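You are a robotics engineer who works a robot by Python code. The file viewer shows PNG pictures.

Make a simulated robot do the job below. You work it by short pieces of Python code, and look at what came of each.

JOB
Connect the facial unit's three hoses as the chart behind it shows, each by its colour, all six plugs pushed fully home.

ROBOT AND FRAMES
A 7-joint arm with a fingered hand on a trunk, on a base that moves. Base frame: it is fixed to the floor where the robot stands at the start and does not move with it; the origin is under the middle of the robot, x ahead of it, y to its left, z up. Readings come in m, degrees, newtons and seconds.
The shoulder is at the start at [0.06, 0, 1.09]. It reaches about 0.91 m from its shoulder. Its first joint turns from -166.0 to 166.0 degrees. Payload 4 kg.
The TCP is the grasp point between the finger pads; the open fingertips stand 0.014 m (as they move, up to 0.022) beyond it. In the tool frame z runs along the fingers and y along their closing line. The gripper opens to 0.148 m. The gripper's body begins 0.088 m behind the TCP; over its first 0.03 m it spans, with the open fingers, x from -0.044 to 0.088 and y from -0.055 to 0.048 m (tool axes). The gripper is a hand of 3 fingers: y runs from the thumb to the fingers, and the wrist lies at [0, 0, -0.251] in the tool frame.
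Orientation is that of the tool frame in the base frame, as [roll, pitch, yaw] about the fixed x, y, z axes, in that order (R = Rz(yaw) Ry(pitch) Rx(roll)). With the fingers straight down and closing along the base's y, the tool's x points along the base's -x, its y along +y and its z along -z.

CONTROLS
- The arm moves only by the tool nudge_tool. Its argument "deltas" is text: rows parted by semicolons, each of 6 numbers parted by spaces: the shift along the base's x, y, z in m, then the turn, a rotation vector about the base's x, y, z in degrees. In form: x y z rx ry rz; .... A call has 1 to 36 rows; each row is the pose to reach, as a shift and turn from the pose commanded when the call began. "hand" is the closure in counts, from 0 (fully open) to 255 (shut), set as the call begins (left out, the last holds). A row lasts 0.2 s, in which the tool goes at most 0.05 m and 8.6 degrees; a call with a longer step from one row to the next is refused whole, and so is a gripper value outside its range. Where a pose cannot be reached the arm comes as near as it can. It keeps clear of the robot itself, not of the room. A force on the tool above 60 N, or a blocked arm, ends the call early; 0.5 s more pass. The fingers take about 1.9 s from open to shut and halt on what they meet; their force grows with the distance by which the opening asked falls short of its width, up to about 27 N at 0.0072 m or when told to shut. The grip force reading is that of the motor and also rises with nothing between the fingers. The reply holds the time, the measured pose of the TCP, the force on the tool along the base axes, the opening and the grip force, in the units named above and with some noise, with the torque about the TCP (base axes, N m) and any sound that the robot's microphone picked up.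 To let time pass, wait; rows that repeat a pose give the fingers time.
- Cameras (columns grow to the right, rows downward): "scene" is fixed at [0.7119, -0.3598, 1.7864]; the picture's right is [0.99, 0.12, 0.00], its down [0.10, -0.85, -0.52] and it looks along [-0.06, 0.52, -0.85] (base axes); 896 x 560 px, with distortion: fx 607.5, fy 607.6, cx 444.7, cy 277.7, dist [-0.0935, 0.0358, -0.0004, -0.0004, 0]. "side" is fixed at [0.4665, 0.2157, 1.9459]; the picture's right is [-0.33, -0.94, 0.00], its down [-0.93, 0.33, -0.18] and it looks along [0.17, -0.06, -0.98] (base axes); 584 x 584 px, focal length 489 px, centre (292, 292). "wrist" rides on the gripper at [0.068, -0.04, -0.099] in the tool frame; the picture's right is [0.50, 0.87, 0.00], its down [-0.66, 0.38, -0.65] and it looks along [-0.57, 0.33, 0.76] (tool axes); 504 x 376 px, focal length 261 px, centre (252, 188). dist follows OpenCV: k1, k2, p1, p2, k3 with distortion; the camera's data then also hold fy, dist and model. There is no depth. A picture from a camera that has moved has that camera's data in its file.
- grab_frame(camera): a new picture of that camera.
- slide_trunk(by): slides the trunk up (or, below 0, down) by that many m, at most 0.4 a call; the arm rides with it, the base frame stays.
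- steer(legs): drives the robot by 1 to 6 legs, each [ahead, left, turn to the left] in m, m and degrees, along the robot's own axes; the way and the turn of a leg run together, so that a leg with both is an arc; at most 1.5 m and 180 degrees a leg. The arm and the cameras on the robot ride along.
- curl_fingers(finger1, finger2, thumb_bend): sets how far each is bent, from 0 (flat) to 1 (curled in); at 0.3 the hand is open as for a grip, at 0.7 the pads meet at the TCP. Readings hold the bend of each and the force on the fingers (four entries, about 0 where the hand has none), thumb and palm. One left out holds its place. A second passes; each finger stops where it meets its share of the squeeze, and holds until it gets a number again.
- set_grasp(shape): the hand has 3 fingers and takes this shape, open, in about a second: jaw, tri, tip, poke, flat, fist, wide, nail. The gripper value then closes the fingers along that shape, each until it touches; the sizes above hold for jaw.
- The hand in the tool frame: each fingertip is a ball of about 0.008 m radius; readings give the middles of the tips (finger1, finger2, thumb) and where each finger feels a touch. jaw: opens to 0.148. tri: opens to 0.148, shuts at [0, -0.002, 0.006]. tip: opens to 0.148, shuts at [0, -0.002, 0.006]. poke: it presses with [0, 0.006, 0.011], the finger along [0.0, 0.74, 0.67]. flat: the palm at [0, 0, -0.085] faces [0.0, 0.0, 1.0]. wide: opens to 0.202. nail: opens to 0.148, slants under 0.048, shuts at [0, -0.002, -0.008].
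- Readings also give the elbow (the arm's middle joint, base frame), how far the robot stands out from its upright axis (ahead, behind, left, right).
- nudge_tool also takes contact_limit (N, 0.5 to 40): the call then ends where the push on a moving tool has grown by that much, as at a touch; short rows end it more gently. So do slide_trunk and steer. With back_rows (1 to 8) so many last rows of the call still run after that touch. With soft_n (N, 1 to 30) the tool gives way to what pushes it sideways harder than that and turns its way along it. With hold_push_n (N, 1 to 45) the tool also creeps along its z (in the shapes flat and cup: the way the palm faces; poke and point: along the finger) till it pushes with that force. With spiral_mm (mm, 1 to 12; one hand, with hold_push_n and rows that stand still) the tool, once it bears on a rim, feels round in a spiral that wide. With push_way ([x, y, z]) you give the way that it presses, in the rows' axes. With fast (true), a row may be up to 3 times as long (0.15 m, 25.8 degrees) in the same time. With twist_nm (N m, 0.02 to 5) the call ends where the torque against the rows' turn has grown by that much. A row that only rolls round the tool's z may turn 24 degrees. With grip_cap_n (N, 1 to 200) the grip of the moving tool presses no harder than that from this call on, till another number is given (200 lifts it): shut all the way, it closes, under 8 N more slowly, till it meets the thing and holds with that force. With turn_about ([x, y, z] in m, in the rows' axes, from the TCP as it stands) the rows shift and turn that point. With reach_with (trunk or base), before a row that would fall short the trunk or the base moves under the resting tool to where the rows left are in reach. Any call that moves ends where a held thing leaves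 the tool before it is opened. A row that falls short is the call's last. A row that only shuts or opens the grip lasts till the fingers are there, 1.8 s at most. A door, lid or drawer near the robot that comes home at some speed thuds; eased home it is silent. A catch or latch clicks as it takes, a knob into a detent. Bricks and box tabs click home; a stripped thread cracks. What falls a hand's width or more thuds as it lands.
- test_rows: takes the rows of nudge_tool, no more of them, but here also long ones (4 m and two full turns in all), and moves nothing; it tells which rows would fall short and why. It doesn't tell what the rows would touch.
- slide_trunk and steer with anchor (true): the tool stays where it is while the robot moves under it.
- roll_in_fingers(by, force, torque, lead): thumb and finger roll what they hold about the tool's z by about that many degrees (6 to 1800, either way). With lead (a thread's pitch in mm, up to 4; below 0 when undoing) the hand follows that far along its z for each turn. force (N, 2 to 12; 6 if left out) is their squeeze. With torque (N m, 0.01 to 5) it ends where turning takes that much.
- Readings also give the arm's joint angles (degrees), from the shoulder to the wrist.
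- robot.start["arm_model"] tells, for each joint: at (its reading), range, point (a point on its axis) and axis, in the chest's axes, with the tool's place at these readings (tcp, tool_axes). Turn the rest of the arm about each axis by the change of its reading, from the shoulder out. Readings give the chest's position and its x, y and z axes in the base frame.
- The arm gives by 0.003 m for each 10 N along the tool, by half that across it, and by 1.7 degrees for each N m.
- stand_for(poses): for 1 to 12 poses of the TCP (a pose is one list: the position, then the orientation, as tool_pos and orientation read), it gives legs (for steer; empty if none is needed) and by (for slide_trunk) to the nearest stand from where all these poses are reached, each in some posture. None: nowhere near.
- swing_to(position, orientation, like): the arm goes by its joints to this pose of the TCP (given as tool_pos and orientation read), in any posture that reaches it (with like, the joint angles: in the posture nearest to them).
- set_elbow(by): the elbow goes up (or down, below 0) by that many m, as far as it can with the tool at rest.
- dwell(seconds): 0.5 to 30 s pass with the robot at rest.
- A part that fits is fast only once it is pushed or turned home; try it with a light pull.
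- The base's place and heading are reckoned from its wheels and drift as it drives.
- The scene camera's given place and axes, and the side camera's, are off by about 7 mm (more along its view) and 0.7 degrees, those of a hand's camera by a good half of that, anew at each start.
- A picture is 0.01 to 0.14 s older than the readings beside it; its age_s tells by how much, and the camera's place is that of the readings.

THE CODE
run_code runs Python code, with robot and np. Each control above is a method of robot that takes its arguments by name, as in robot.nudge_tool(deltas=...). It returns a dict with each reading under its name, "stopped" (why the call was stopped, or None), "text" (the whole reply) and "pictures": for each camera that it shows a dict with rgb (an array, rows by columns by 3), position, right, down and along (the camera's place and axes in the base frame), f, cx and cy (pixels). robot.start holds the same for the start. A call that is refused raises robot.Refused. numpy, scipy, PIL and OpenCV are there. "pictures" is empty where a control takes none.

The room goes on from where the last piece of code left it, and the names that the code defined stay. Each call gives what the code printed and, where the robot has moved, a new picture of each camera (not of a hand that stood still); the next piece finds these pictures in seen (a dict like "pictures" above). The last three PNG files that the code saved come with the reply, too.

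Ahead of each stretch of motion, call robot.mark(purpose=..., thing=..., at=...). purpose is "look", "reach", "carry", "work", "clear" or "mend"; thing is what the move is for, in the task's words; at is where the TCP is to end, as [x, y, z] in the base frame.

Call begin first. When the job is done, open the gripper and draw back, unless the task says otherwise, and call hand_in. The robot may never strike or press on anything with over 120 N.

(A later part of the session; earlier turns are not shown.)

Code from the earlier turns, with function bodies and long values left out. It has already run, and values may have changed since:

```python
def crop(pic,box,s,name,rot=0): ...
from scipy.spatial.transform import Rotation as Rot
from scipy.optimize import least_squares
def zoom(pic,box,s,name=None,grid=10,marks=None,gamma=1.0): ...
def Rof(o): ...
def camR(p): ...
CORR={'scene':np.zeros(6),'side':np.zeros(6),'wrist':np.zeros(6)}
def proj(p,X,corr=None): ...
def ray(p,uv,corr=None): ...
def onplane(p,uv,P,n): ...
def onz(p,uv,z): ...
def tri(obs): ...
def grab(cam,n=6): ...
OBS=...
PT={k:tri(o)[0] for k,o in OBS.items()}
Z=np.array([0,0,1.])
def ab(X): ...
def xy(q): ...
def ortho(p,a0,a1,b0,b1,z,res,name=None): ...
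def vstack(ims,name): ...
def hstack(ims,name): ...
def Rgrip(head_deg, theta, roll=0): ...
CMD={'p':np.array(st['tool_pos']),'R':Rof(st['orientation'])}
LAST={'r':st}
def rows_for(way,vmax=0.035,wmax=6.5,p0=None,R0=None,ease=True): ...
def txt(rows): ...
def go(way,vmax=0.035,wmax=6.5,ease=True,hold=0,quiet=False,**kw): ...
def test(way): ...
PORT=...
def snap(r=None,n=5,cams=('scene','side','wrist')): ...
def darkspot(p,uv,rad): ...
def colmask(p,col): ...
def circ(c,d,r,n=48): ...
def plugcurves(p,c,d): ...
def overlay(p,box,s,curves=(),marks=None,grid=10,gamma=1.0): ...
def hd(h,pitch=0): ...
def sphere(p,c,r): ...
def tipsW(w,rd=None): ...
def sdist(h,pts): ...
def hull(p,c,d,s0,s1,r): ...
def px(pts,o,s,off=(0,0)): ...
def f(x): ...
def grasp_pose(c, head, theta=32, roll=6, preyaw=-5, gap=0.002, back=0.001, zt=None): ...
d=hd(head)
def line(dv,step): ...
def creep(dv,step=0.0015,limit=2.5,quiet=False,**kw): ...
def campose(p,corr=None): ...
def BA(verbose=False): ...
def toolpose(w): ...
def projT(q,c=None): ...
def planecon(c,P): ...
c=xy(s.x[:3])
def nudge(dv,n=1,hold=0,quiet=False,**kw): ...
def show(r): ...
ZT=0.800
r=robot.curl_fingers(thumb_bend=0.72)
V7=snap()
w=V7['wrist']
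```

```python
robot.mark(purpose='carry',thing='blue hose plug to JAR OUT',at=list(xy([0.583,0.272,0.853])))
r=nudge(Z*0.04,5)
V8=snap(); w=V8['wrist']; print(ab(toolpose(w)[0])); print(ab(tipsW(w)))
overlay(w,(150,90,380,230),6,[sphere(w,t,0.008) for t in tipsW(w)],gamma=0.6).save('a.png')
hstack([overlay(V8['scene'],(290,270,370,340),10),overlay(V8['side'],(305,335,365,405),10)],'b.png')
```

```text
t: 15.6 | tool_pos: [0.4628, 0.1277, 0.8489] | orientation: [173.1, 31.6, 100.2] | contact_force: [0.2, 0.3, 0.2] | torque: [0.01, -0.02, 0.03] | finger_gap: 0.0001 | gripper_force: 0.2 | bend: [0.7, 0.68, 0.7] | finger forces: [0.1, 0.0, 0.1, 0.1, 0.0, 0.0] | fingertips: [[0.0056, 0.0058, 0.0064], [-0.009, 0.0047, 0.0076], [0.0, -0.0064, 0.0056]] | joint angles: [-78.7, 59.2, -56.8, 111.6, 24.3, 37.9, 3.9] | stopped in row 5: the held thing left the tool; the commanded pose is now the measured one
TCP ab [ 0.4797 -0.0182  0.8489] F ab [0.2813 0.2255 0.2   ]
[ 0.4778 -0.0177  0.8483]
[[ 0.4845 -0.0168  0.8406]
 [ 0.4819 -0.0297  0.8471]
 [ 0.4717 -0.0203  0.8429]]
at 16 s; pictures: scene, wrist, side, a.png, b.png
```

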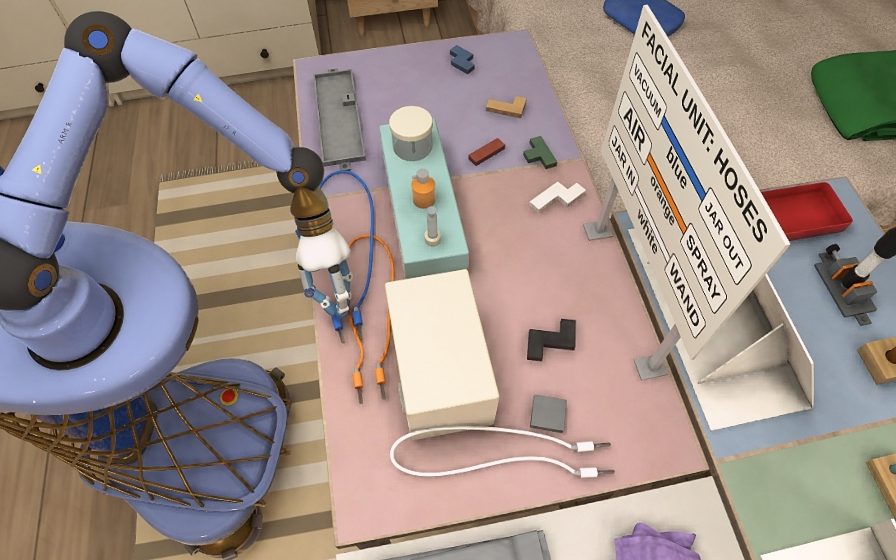

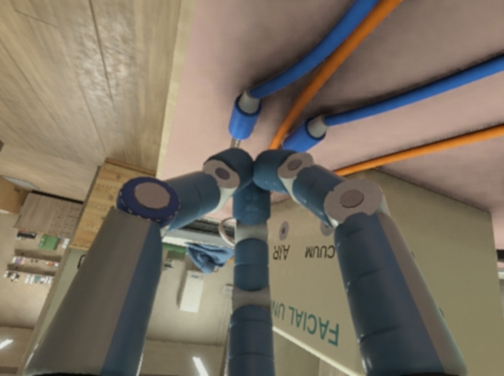

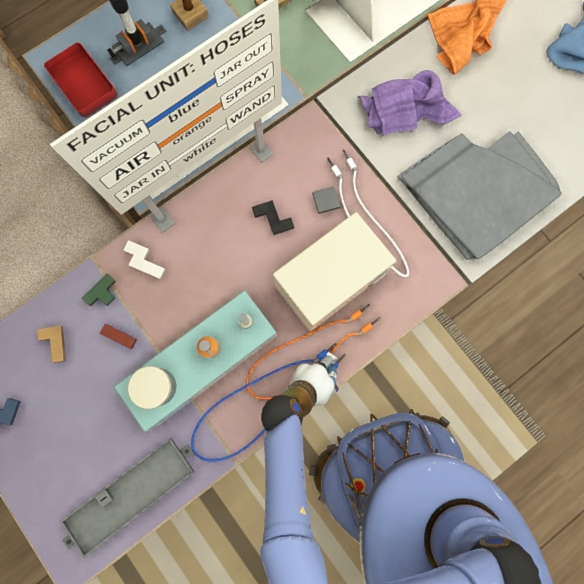

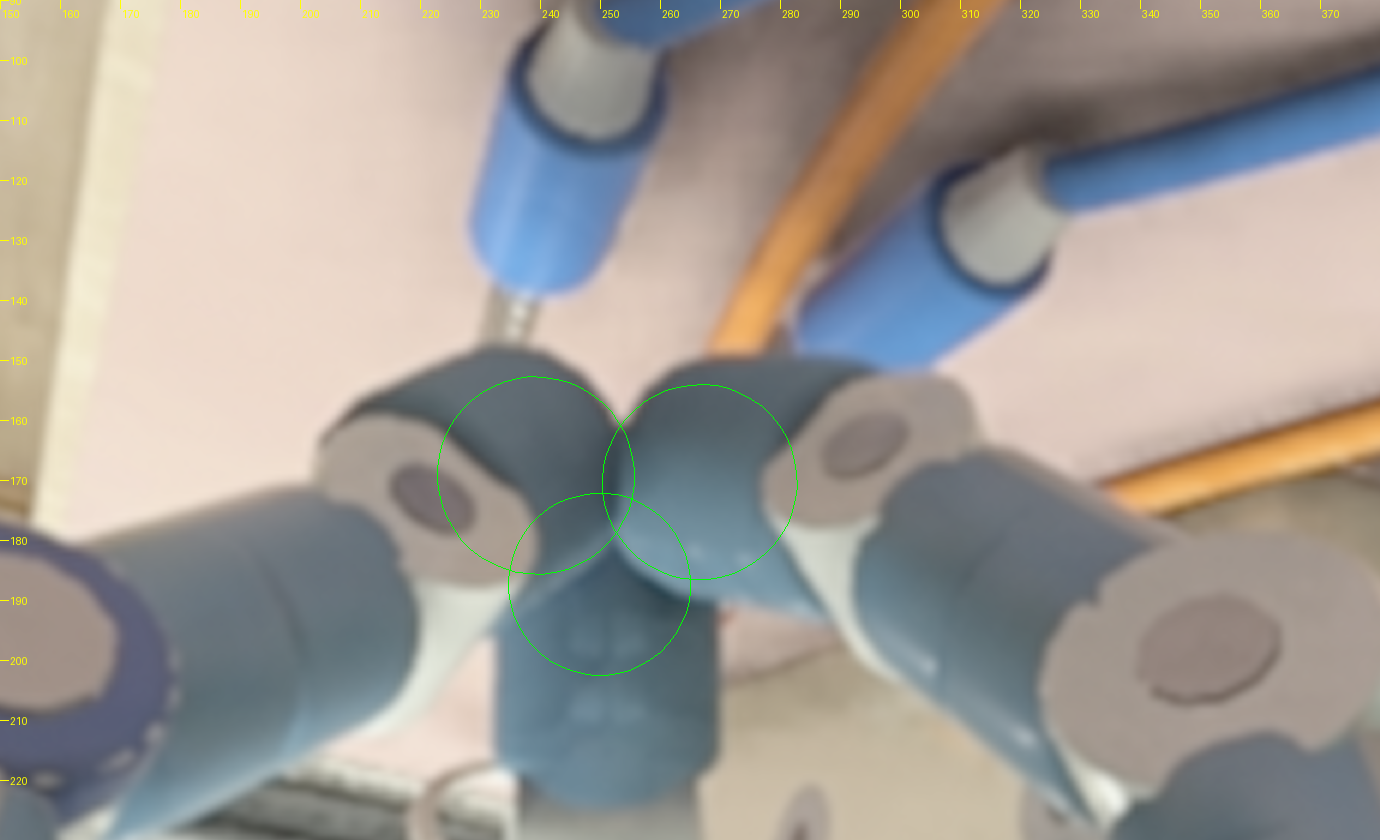

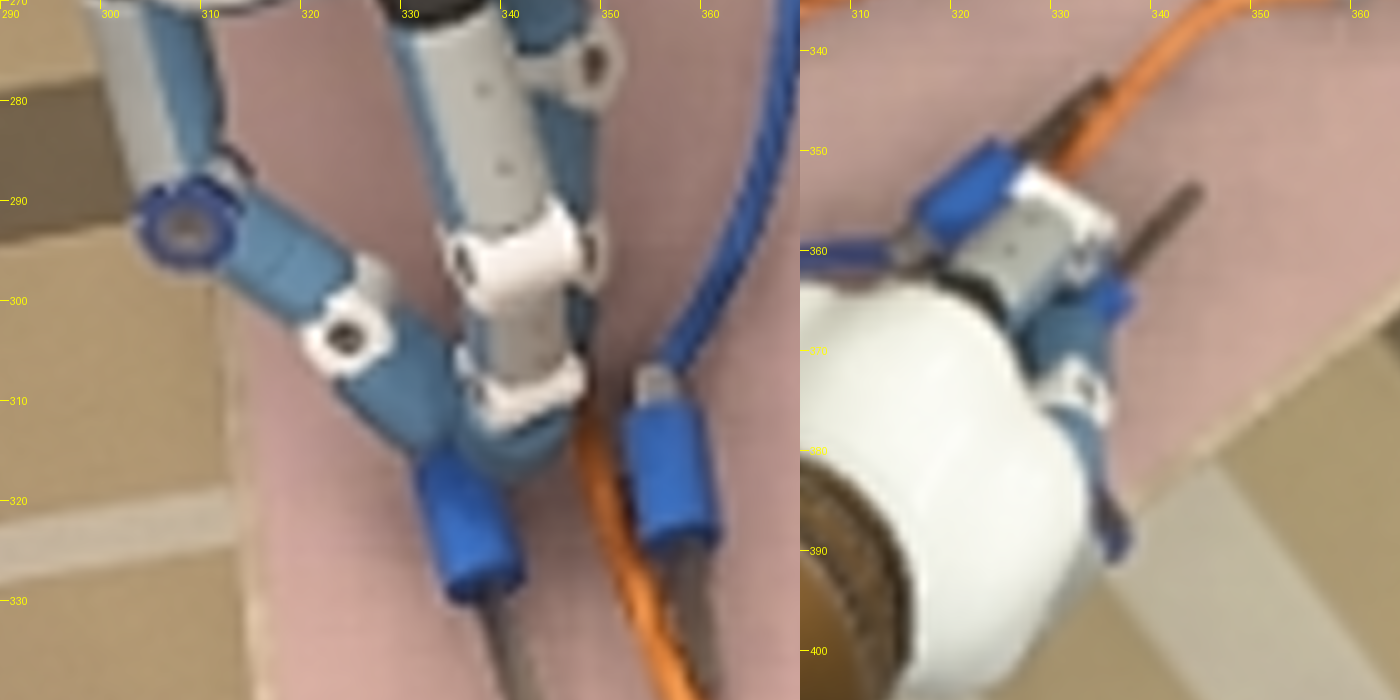

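```python
robot.mark(purpose='mend',thing='blue hose plug',at=list(xy([0.472,-0.02,0.815])))
r=robot.curl_fingers(finger1=1.0,finger2=0.6,thumb_bend=0.6); LAST['r']=r; show(r)
V9=snap(); w=V9['wrist']; print(ab(toolpose(w)[0])); print(ab(tipsW(w)))
overlay(w,(100,40,420,320),4.5,[sphere(w,t,0.008) for t in tipsW(w)],gamma=0.7).save('a.png')
hstack([overlay(V9['scene'],(285,260,375,350),9),overlay(V9['side'],(305,335,365,405),10)],'b.png')
```

```text
t: 16.8 | tool_pos: [0.4628, 0.1278, 0.8488] | orientation: [173.1, 31.6, 100.2] | contact_force: [0.4, -0.5, -0.2] | mean force: [-0.1, -0.25, -0.08] | torque: [-0.02, 0.01, 0.0] | finger_gap: 0.0196 | gripper_force: 0.1 | bend: [0.87, 0.6, 0.6] | finger forces: [0.1, 0.1, 0.0, 0.0, 0.0, 0.0] | fingertips: [[-0.0175, -0.0098, -0.0191], [-0.0234, 0.0129, 0.0052], [0.0005, -0.0263, 0.0059]] | joint angles: [-78.7, 59.2, -56.8, 111.6, 24.3, 37.9, 3.9]
TCP ab [ 0.4798 -0.0181  0.8488] F ab [-0.1709 -0.2081 -0.08  ]
[ 0.4778 -0.0177  0.8481]
[[ 0.4652 -0.0217  0.8725]
 [ 0.4884 -0.0411  0.8574]
 [ 0.4521 -0.0188  0.8402]]
at 17 s; pictures: scene, wrist, side, a.png, b.png
```

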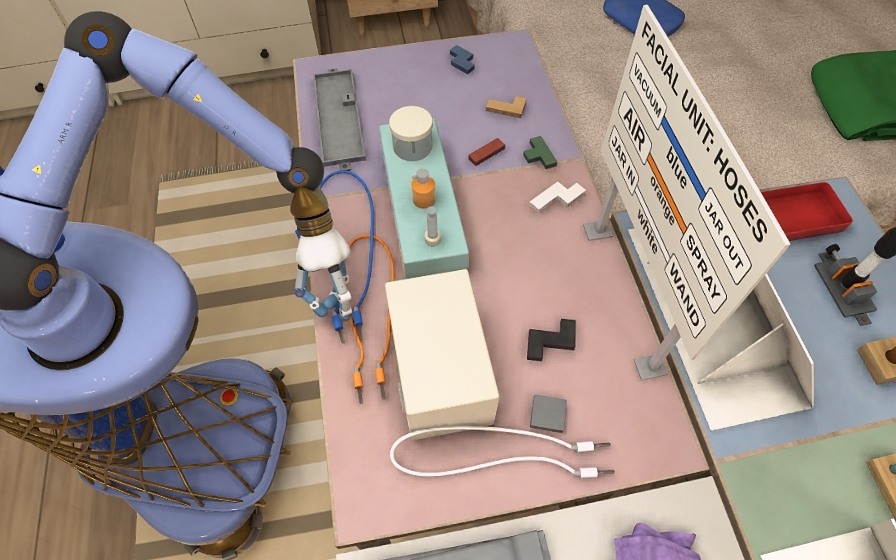

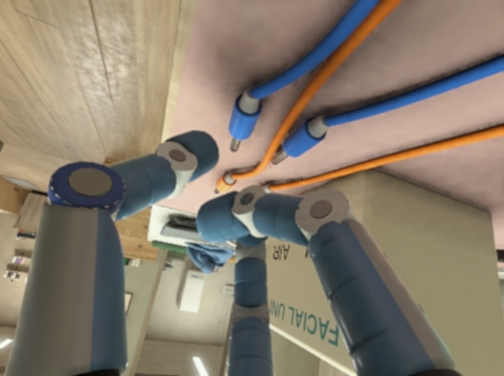

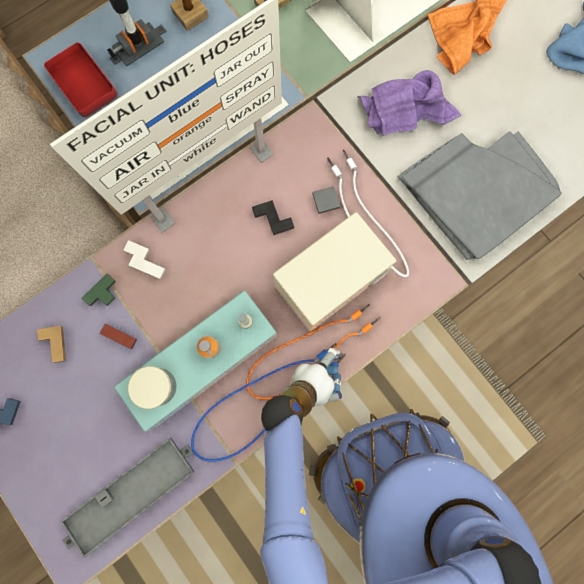

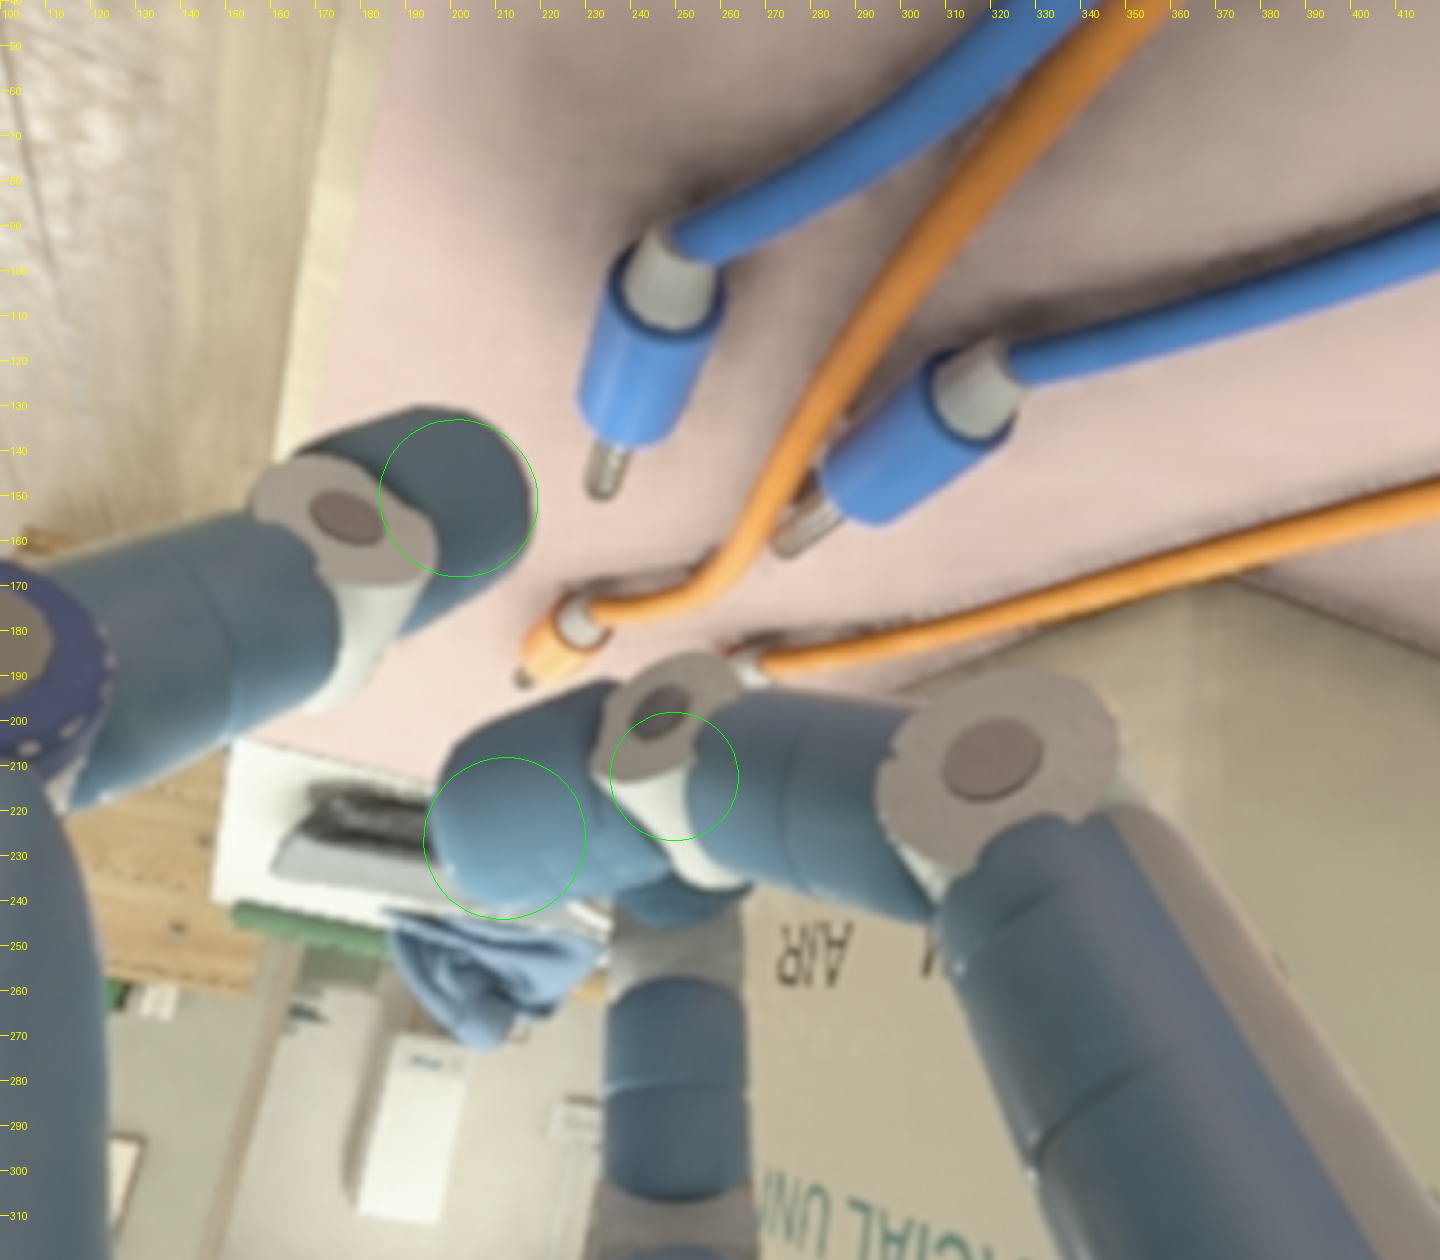

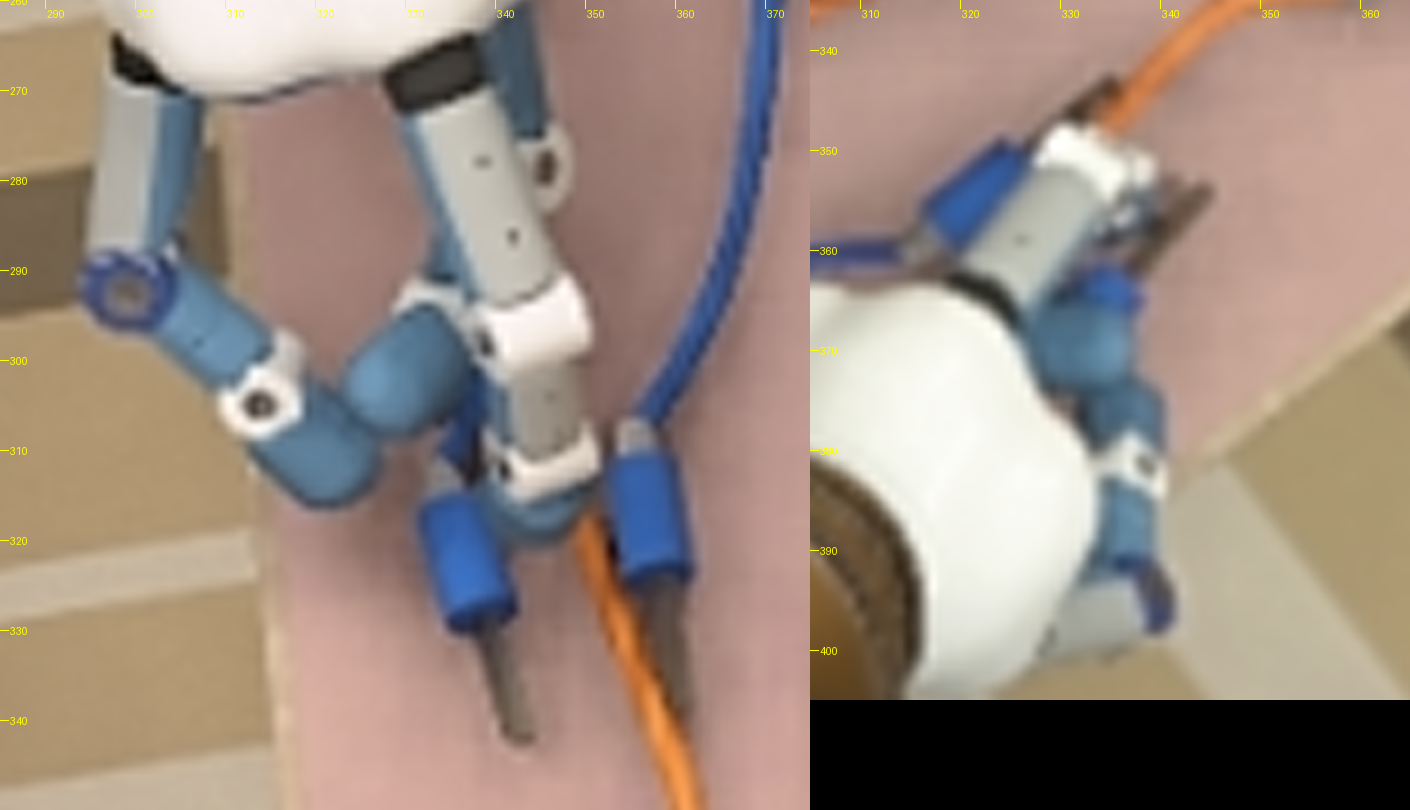

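```python
def RC(head,theta=40,roll=0): return Rgrip(head,theta,roll)@Rot.from_euler('z',-90,degrees=True).as_matrix()
def RCm(head,theta=40,roll=0): return Rgrip(head,theta,roll)@Rot.from_euler('z',150,degrees=True).as_matrix()
def testpath(way):
    # dense test, in pieces of long rows
    rows=[np.r_[p-CMD['p'],np.degrees(Rot.from_matrix(R@CMD['R'].T).as_rotvec())] for p,R in way]
    return robot.test_rows(deltas=txt(rows))['text'].split('\nfingertips')[0]
pre=[(xy([0.472,-0.02,0.85]),RC(-82)),(xy([0.472,-0.02,0.815]),RC(-82)),(xy([0.47,0.05,0.88]),RC(-45))]
for k in PORT:
    q=ab(PT[k]); print(k,testpath(pre+[(xy(q+[-0.08,0,0.02]),RC(0)),(xy(q+[-0.015,0,0]),RC(0))]))
print(testpath(pre+[(xy([0.5,-0.14,0.815]),RC(-90))]))
print(LAST['r']['joint angles'])
```

```text
AIR every row is in reach
VAC every row is in reach
WAND every row is in reach
SPRAY every row is in reach
JOUT every row is in reach
JIN every row is in reach
every row is in reach
[-78.7, 59.2, -56.8, 111.6, 24.3, 37.9, 3.9]
at 17 s; pictures: scene, wrist, side
```

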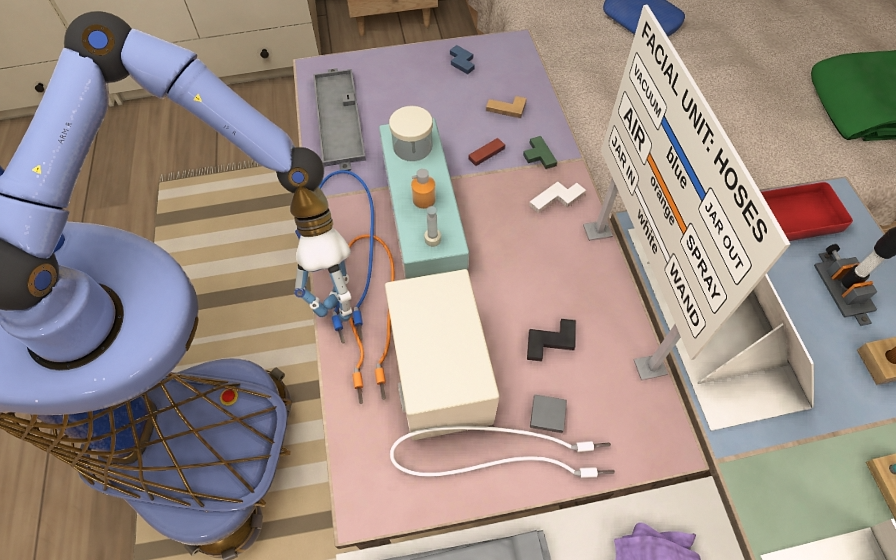

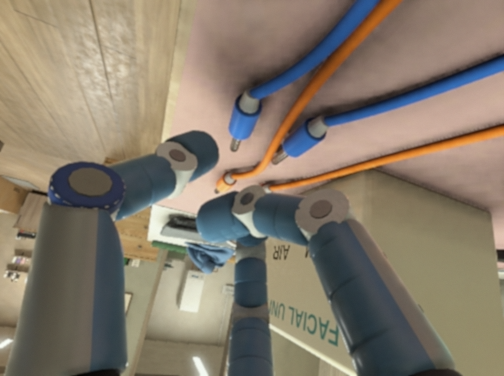

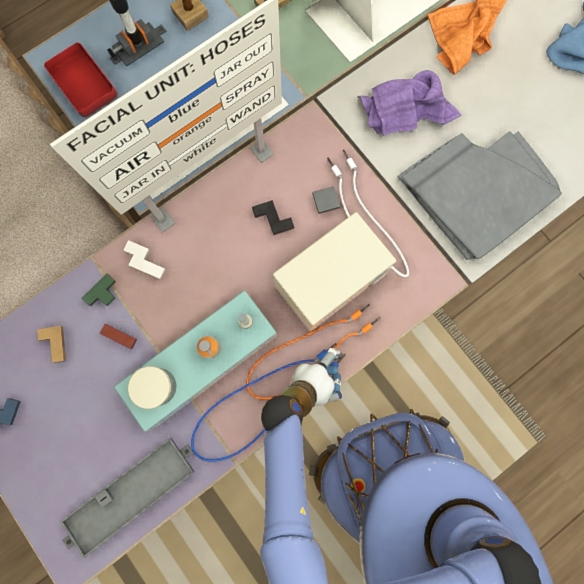

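```python
BL,BR,PL,PR,KL,KR=0.025,0.007,0.028,0.0028,0.009,0.0045
def fitplug(data,x0,fixz=None,fixpitch=None,prior=None):
    # data: (pic, kind, pts); kinds: b body outline, p pin outline, t pin tip, c body centre, e boot end
    def f(x):
        c=xy(x[:3]); d=hd(x[3],x[4]); o=[]
        for p,k,pts in data:
            sg=0.5
            if k=='b': o.append(sdist(hull(p,c,d,-BL/2,BL/2,BR),pts)/sg)
            elif k=='p': o.append(sdist(hull(p,c,d,BL/2,BL/2+PL,PR),pts)/sg)
            else: o.append((proj(p,c+d*{'t':BL/2+PL,'c':0,'e':-BL/2-KL}[k])-pts[0])/sg)
        if fixz is not None: o.append([(x[2]-fixz)/0.0004])
        if fixpitch is not None: o.append([(x[4]-fixpitch)/0.5])
        if prior: o.append(prior(c,d))
        return np.concatenate(o)
    s=least_squares(f,x0,x_scale=[1e-3]*3+[1,1]); sd=np.sqrt(np.diag(np.linalg.pinv(s.jac.T@s.jac)))
    print('plug',s.x,'sd',sd,'res',np.round(s.fun*0.5,1)); return xy(s.x[:3]),s.x[3],s.x[4]
w9=V9['wrist']
c,head,_=fitplug([(w9,'b',px([(608,285),(592,335),(578,390),(590,425),(630,448),(670,438),(700,380),(725,310)],(100,40),4.5)),(w9,'p',px([(590,460),(627,465),(600,499)],(100,40),4.5)),(V9['scene'],'t',[(343,342.8)]),(V9['side'],'t',[(344.8,353.8)]),(V9['scene'],'c',[(336.8,322)])],[0.47,-0.03,0.807,-82,0],fixz=0.8072,fixpitch=0)
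PIN=np.array([0,0.0095,0.0065])   # pinch point in the tool frame
def grasp_pose(c,head,theta=40,roll=0,behind=0.005):
    R=RC(head,theta,roll); d=hd(head)
    return np.array([c[0],c[1],ZT+0.0105])-d*behind-R@PIN,R
T,R=grasp_pose(c,head); print(ab(T))
robot.mark(purpose='mend',thing='blue hose plug',at=list(T))
r=go([(T+Z*0.035,R)],hand=203,wmax=8)
r=robot.curl_fingers(thumb_bend=1.0); LAST['r']=r; show(r)
def look(box=(100,40,420,320),s=4.5,c=None,d=None,sbox=None,dbox=None,n=5):
    V=snap(n=n); w=V['wrist']; T_,R_=toolpose(w); print('TCP(cam)',ab(T_)); print('tips',ab(tipsW(w)).round(4).tolist())
    cv=lambda p:(plugcurves(p,c,d) if c is not None else [])
    overlay(w,box,s,cv(w),gamma=0.8).save('a.png')
    q=c if c is not None else T_
    ims=[]
    for k in ('scene','side'):
        u,v=np.round(proj(V[k],q)); h=40 if k=='scene' else 32
        ims.append(overlay(V[k],(u-h,v-h,u+h,v+h),400/h,cv(V[k])))
    hstack(ims,'b.png'); return V
V10=look(c=c,d=hd(head))
```

```text
plug [  0.471   -0.0305   0.8081 -80.7229  -0.1674] sd [0.0001 0.0004 0.0003 0.3671 0.4152] res [-0.1  0.4  0.4  0.1  0.4  0.8  0.7 -0.4 -0.2  0.  -0.4  0.4 -0.5 -0.1 -0.3  0.7  1.1  1.1 -0.2]
[ 0.4707 -0.0286  0.8216]
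t: 20.5 | tool_pos: [0.4577, 0.1135, 0.8562] | orientation: [-139.9, -0.2, -153.1] | contact_force: [0.2, -0.1, 0.4] | torque: [0.02, -0.02, -0.01] | finger_gap: 0.0303 | gripper_force: 0.1 | bend: [0.62, 0.62, 0.62] | finger forces: [0.0, 0.1, 0.0, 0.0, 0.0, 0.0] | fingertips: [[0.0196, 0.0108, 0.0055], [-0.0202, 0.011, 0.0056], [-0.0004, -0.0234, 0.0058]] | joint angles: [-71.0, 49.4, -40.1, 114.8, -17.0, 34.7, -62.5]
TCP ab [ 0.4706 -0.0302  0.8562] F ab [ 0.1604 -0.1558  0.4   ]
t: 21.7 | tool_pos: [0.4578, 0.1135, 0.8563] | orientation: [-139.9, -0.1, -153.1] | contact_force: [0.1, 0.5, 0.1] | mean force: [-0.28, -0.02, -0.22] | torque: [0.02, -0.01, -0.01] | finger_gap: 0.0344 | gripper_force: 0.1 | bend: [0.62, 0.62, 1.0] | finger forces: [0.0, 0.0, 0.0, 0.0, 0.1, 0.0] | fingertips: [[0.0196, 0.0108, 0.0055], [-0.0202, 0.011, 0.0056], [-0.0002, 0.0278, -0.0364]] | joint angles: [-71.0, 49.4, -40.2, 114.8, -17.0, 34.7, -62.4]
TCP ab [ 0.4707 -0.0302  0.8563] F ab [-0.2729  0.0656 -0.22  ]
TCP(cam) [ 0.4687 -0.0295  0.8569]
tips [[0.4486, -0.028, 0.8458], [0.4879, -0.0215, 0.8455], [0.4618, 0.0147, 0.8669]]
at 22 s; pictures: scene, wrist, side, a.png, b.png
```

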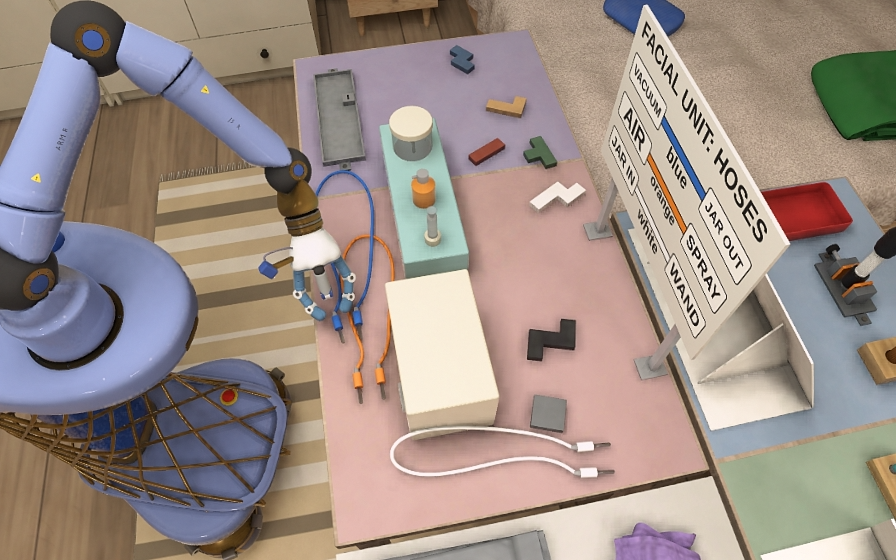

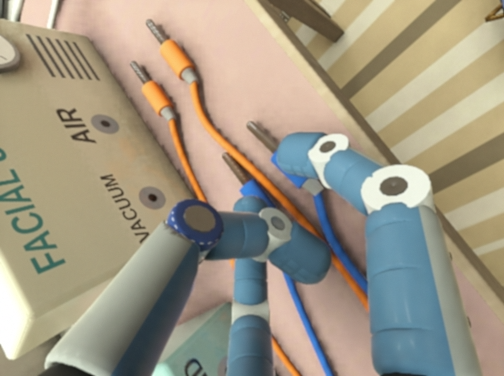

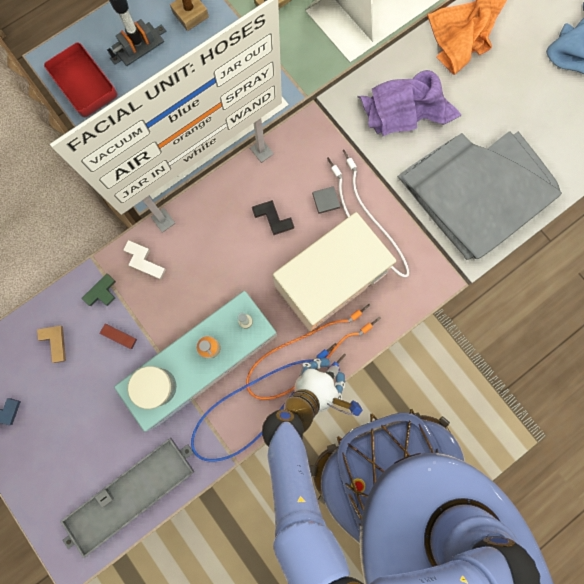

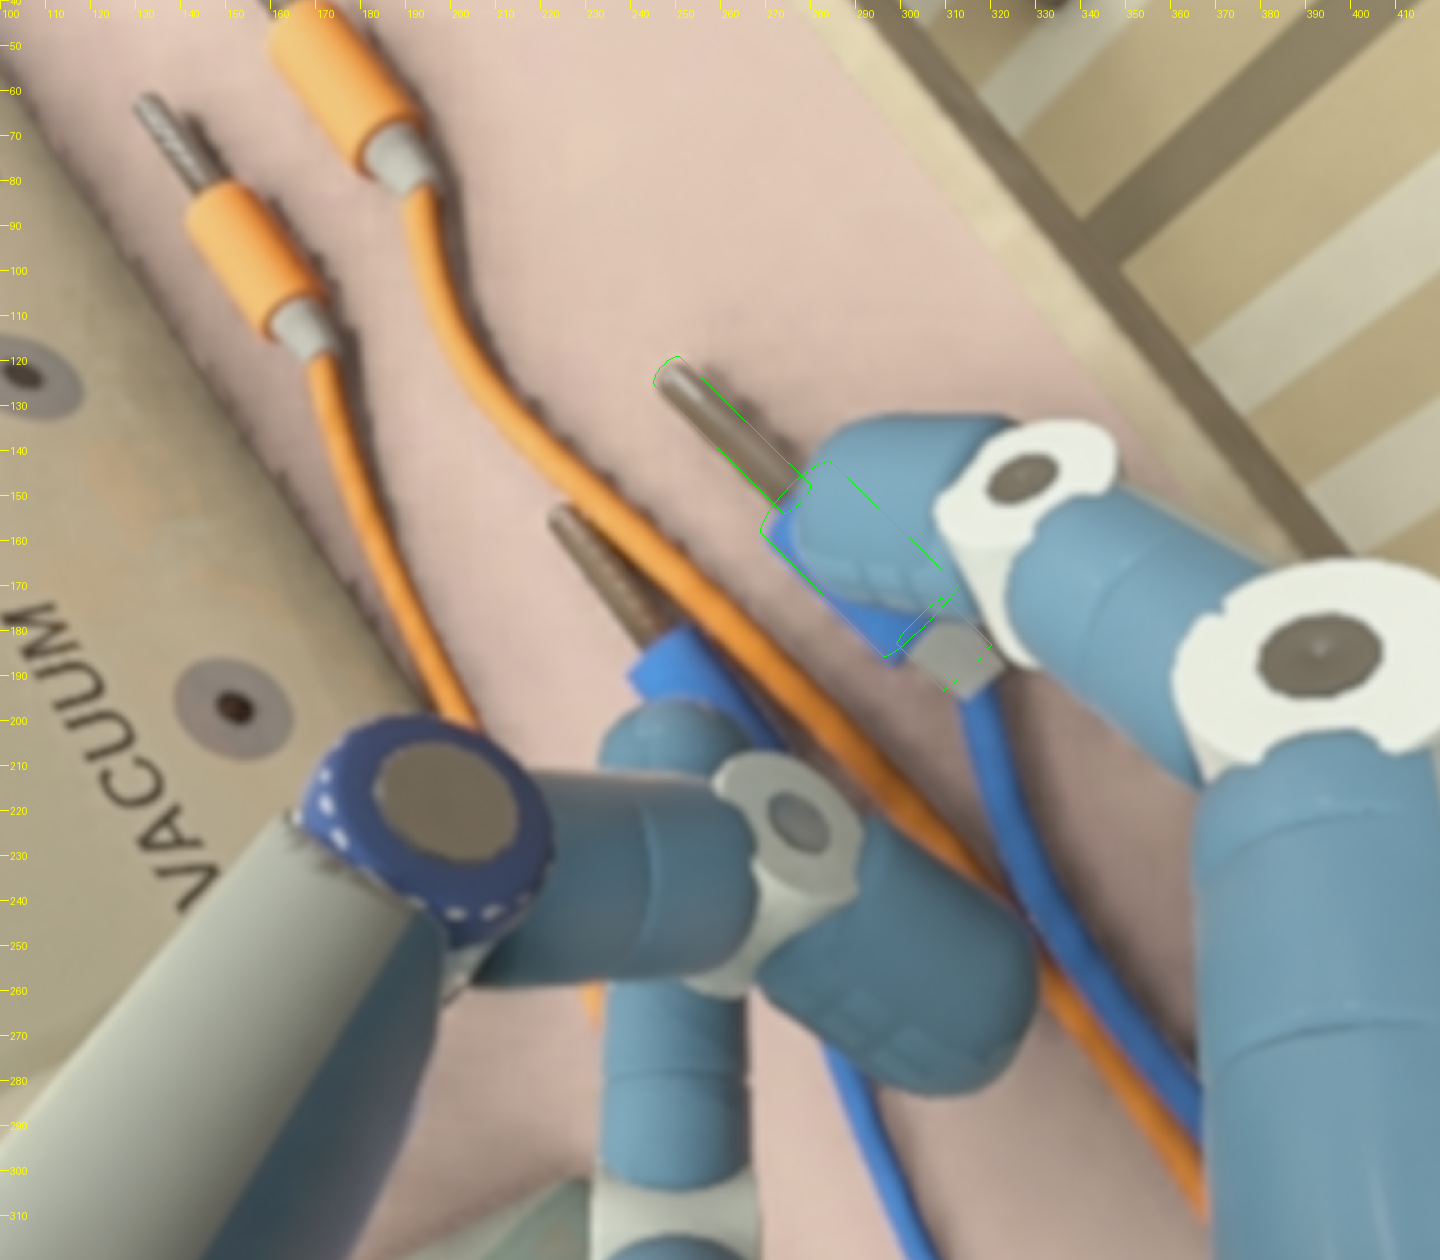

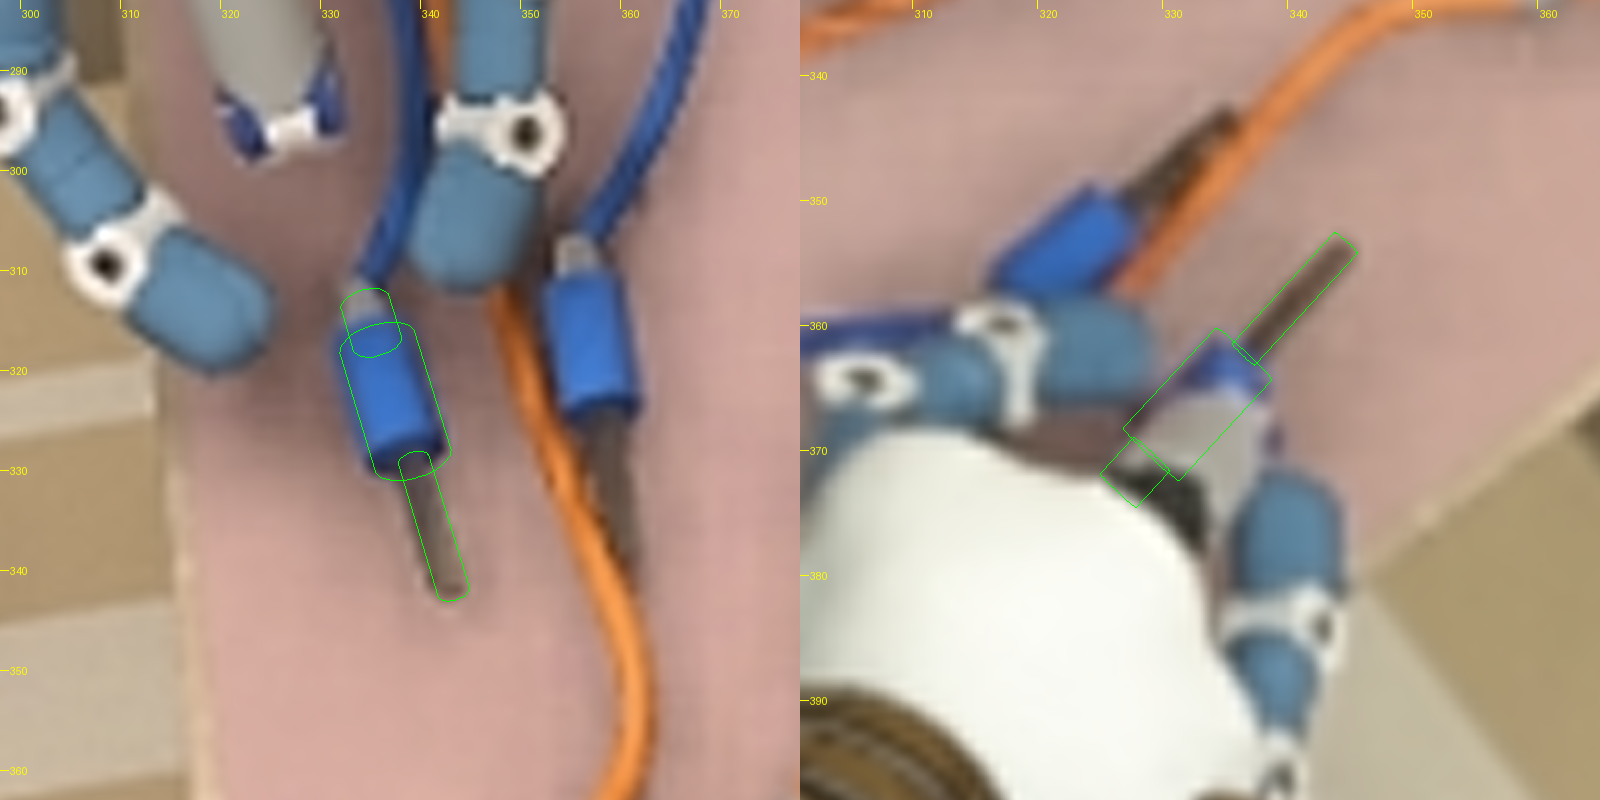

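```python
w10=V10['wrist']
OBS['VAC'].append((w10,darkspot(w10,(152.2,197.3),7))); OBS['AIR'].append((w10,darkspot(w10,(105.5,123.5),6)))
OBS['VAC'].append((V9['wrist'],None)); OBS['VAC'].pop()
BA(); print([ (CORR[id(p)][:3]*1000).round(1).tolist() for p,uv in OBS['VAC']])
dat=[(w9,'b',px([(608,285),(592,335),(578,390),(590,425),(630,448),(670,438),(700,380),(725,310)],(100,40),4.5)),(w9,'p',px([(590,460),(627,465),(600,499)],(100,40),4.5)),(V9['scene'],'t',[(343,342.8)]),(V9['side'],'t',[(344.8,353.8)]),(V9['scene'],'c',[(336.8,322)]),
(w10,'b',px([(768,535),(825,600),(885,664),(905,655)],(100,40),4.5)),(w10,'p',px([(668,368),(660,388),(715,448),(770,500),(700,378),(790,462)],(100,40),4.5))]
c,head,_=fitplug(dat,[0.47,-0.03,0.807,-82,0],fixz=0.8072,fixpitch=0)
print(ab(toolpose(w10)[0]), ab(CMD['p']))
T,R=grasp_pose(c,head); print(ab(T))
r=go([(T+Z*0.004,R)],vmax=0.015,quiet=True)
r=nudge(-Z*0.005,3,hold=2)
V11=look(box=(150,60,400,260),s=6,c=c,d=hd(head))
```

```text
scene [ 3.5134 -2.0801  3.4808] [-0.2227 -0.4031 -0.0043] sd [3.5211 2.8201 3.8647]
side [-0.1281  3.5633  0.7418] [0.0572 0.229  0.0777] sd [3.8911 3.376  3.7945]
wrist [ 0.2375 -2.1932  1.033 ] [ 0.1096  0.0628 -0.0769] sd [0.4346 0.5965 1.1045]
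VAC [ 0.5667 -0.0765  0.8407] [0.8 0.7 0.8] [ 0.   0.1  0.1  0.   0.   0.  -0.  -0.1  0.   0.  -0.1 -0. ]
AIR [ 0.567  -0.1514  0.8404] [0.9 0.9 0.9] [-0.1 -0.  -0.  -0.  -0.1 -0.1  0.1  0.2 -0.  -0.   0.   0. ]
WAND [0.6051 0.0679 0.8406] [1.  0.9 1. ] [-0.   0.1 -0.  -0.1]
SPRAY [0.6051 0.1629 0.8403] [1.1 1.1 1. ] [ 0.  -0.  -0.   0.1]
JOUT [0.6053 0.2626 0.8405] [1.4 1.4 1. ] [-0.  0.]
JIN [0.6054 0.3372 0.8406] [1.6 1.7 1. ] [ 0. -0.]
[[-0.0, -0.0, 0.0], [0.1, 0.4, 0.2], [-0.4, -0.2, -0.3], [0.4, 0.2, 0.1], [-0.2, -0.2, -0.1], [0.2, -0.2, 0.0]]
plug [  0.4709  -0.0296   0.8084 -80.8433  -0.2166] sd [0.0001 0.0002 0.0002 0.2934 0.3853] res [-0.   0.5  0.3  0.2  0.5  0.9  0.6 -0.6 -0.3  0.1 -0.3  0.3 -0.8 -0.3 -0.1  0.6  0.8 -0.6  0.2  0.7  0.2  0.4 -0.3  0.4 -0.1 -0.2  0.5  1.5 -0.2]
[ 0.4689 -0.0297  0.8569] [ 0.4707 -0.0286  0.8566]
[ 0.4706 -0.0277  0.8216]
t: 24.2 | tool_pos: [0.4561, 0.1166, 0.8211] | orientation: [-140.0, 0.1, -153.0] | contact_force: [-0.3, 2.1, 2.7] | mean force: [-0.24, 2.32, 3.55] | torque: [0.1, -0.05, 0.08] | finger_gap: 0.0368 | gripper_force: 0.2 | bend: [0.62, 0.62, 1.0] | finger forces: [0.0, 0.1, 0.0, 0.1, 0.1, 0.0] | fingertips: [[0.0196, 0.0108, 0.0055], [-0.0197, 0.0102, 0.0049], [-0.0002, 0.0289, -0.0375]] | joint angles: [-69.9, 54.4, -38.0, 113.8, -16.1, 31.3, -60.0]
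TCP ab [ 0.47   -0.0268  0.8211] F ab [0.4727 2.284  3.55  ]
TCP(cam) [ 0.4691 -0.028   0.8217]
tips [[0.449, -0.0265, 0.8105], [0.4878, -0.0203, 0.8114], [0.4618, 0.0176, 0.8318]]
at 24 s; pictures: scene, wrist, side, a.png, b.png
```

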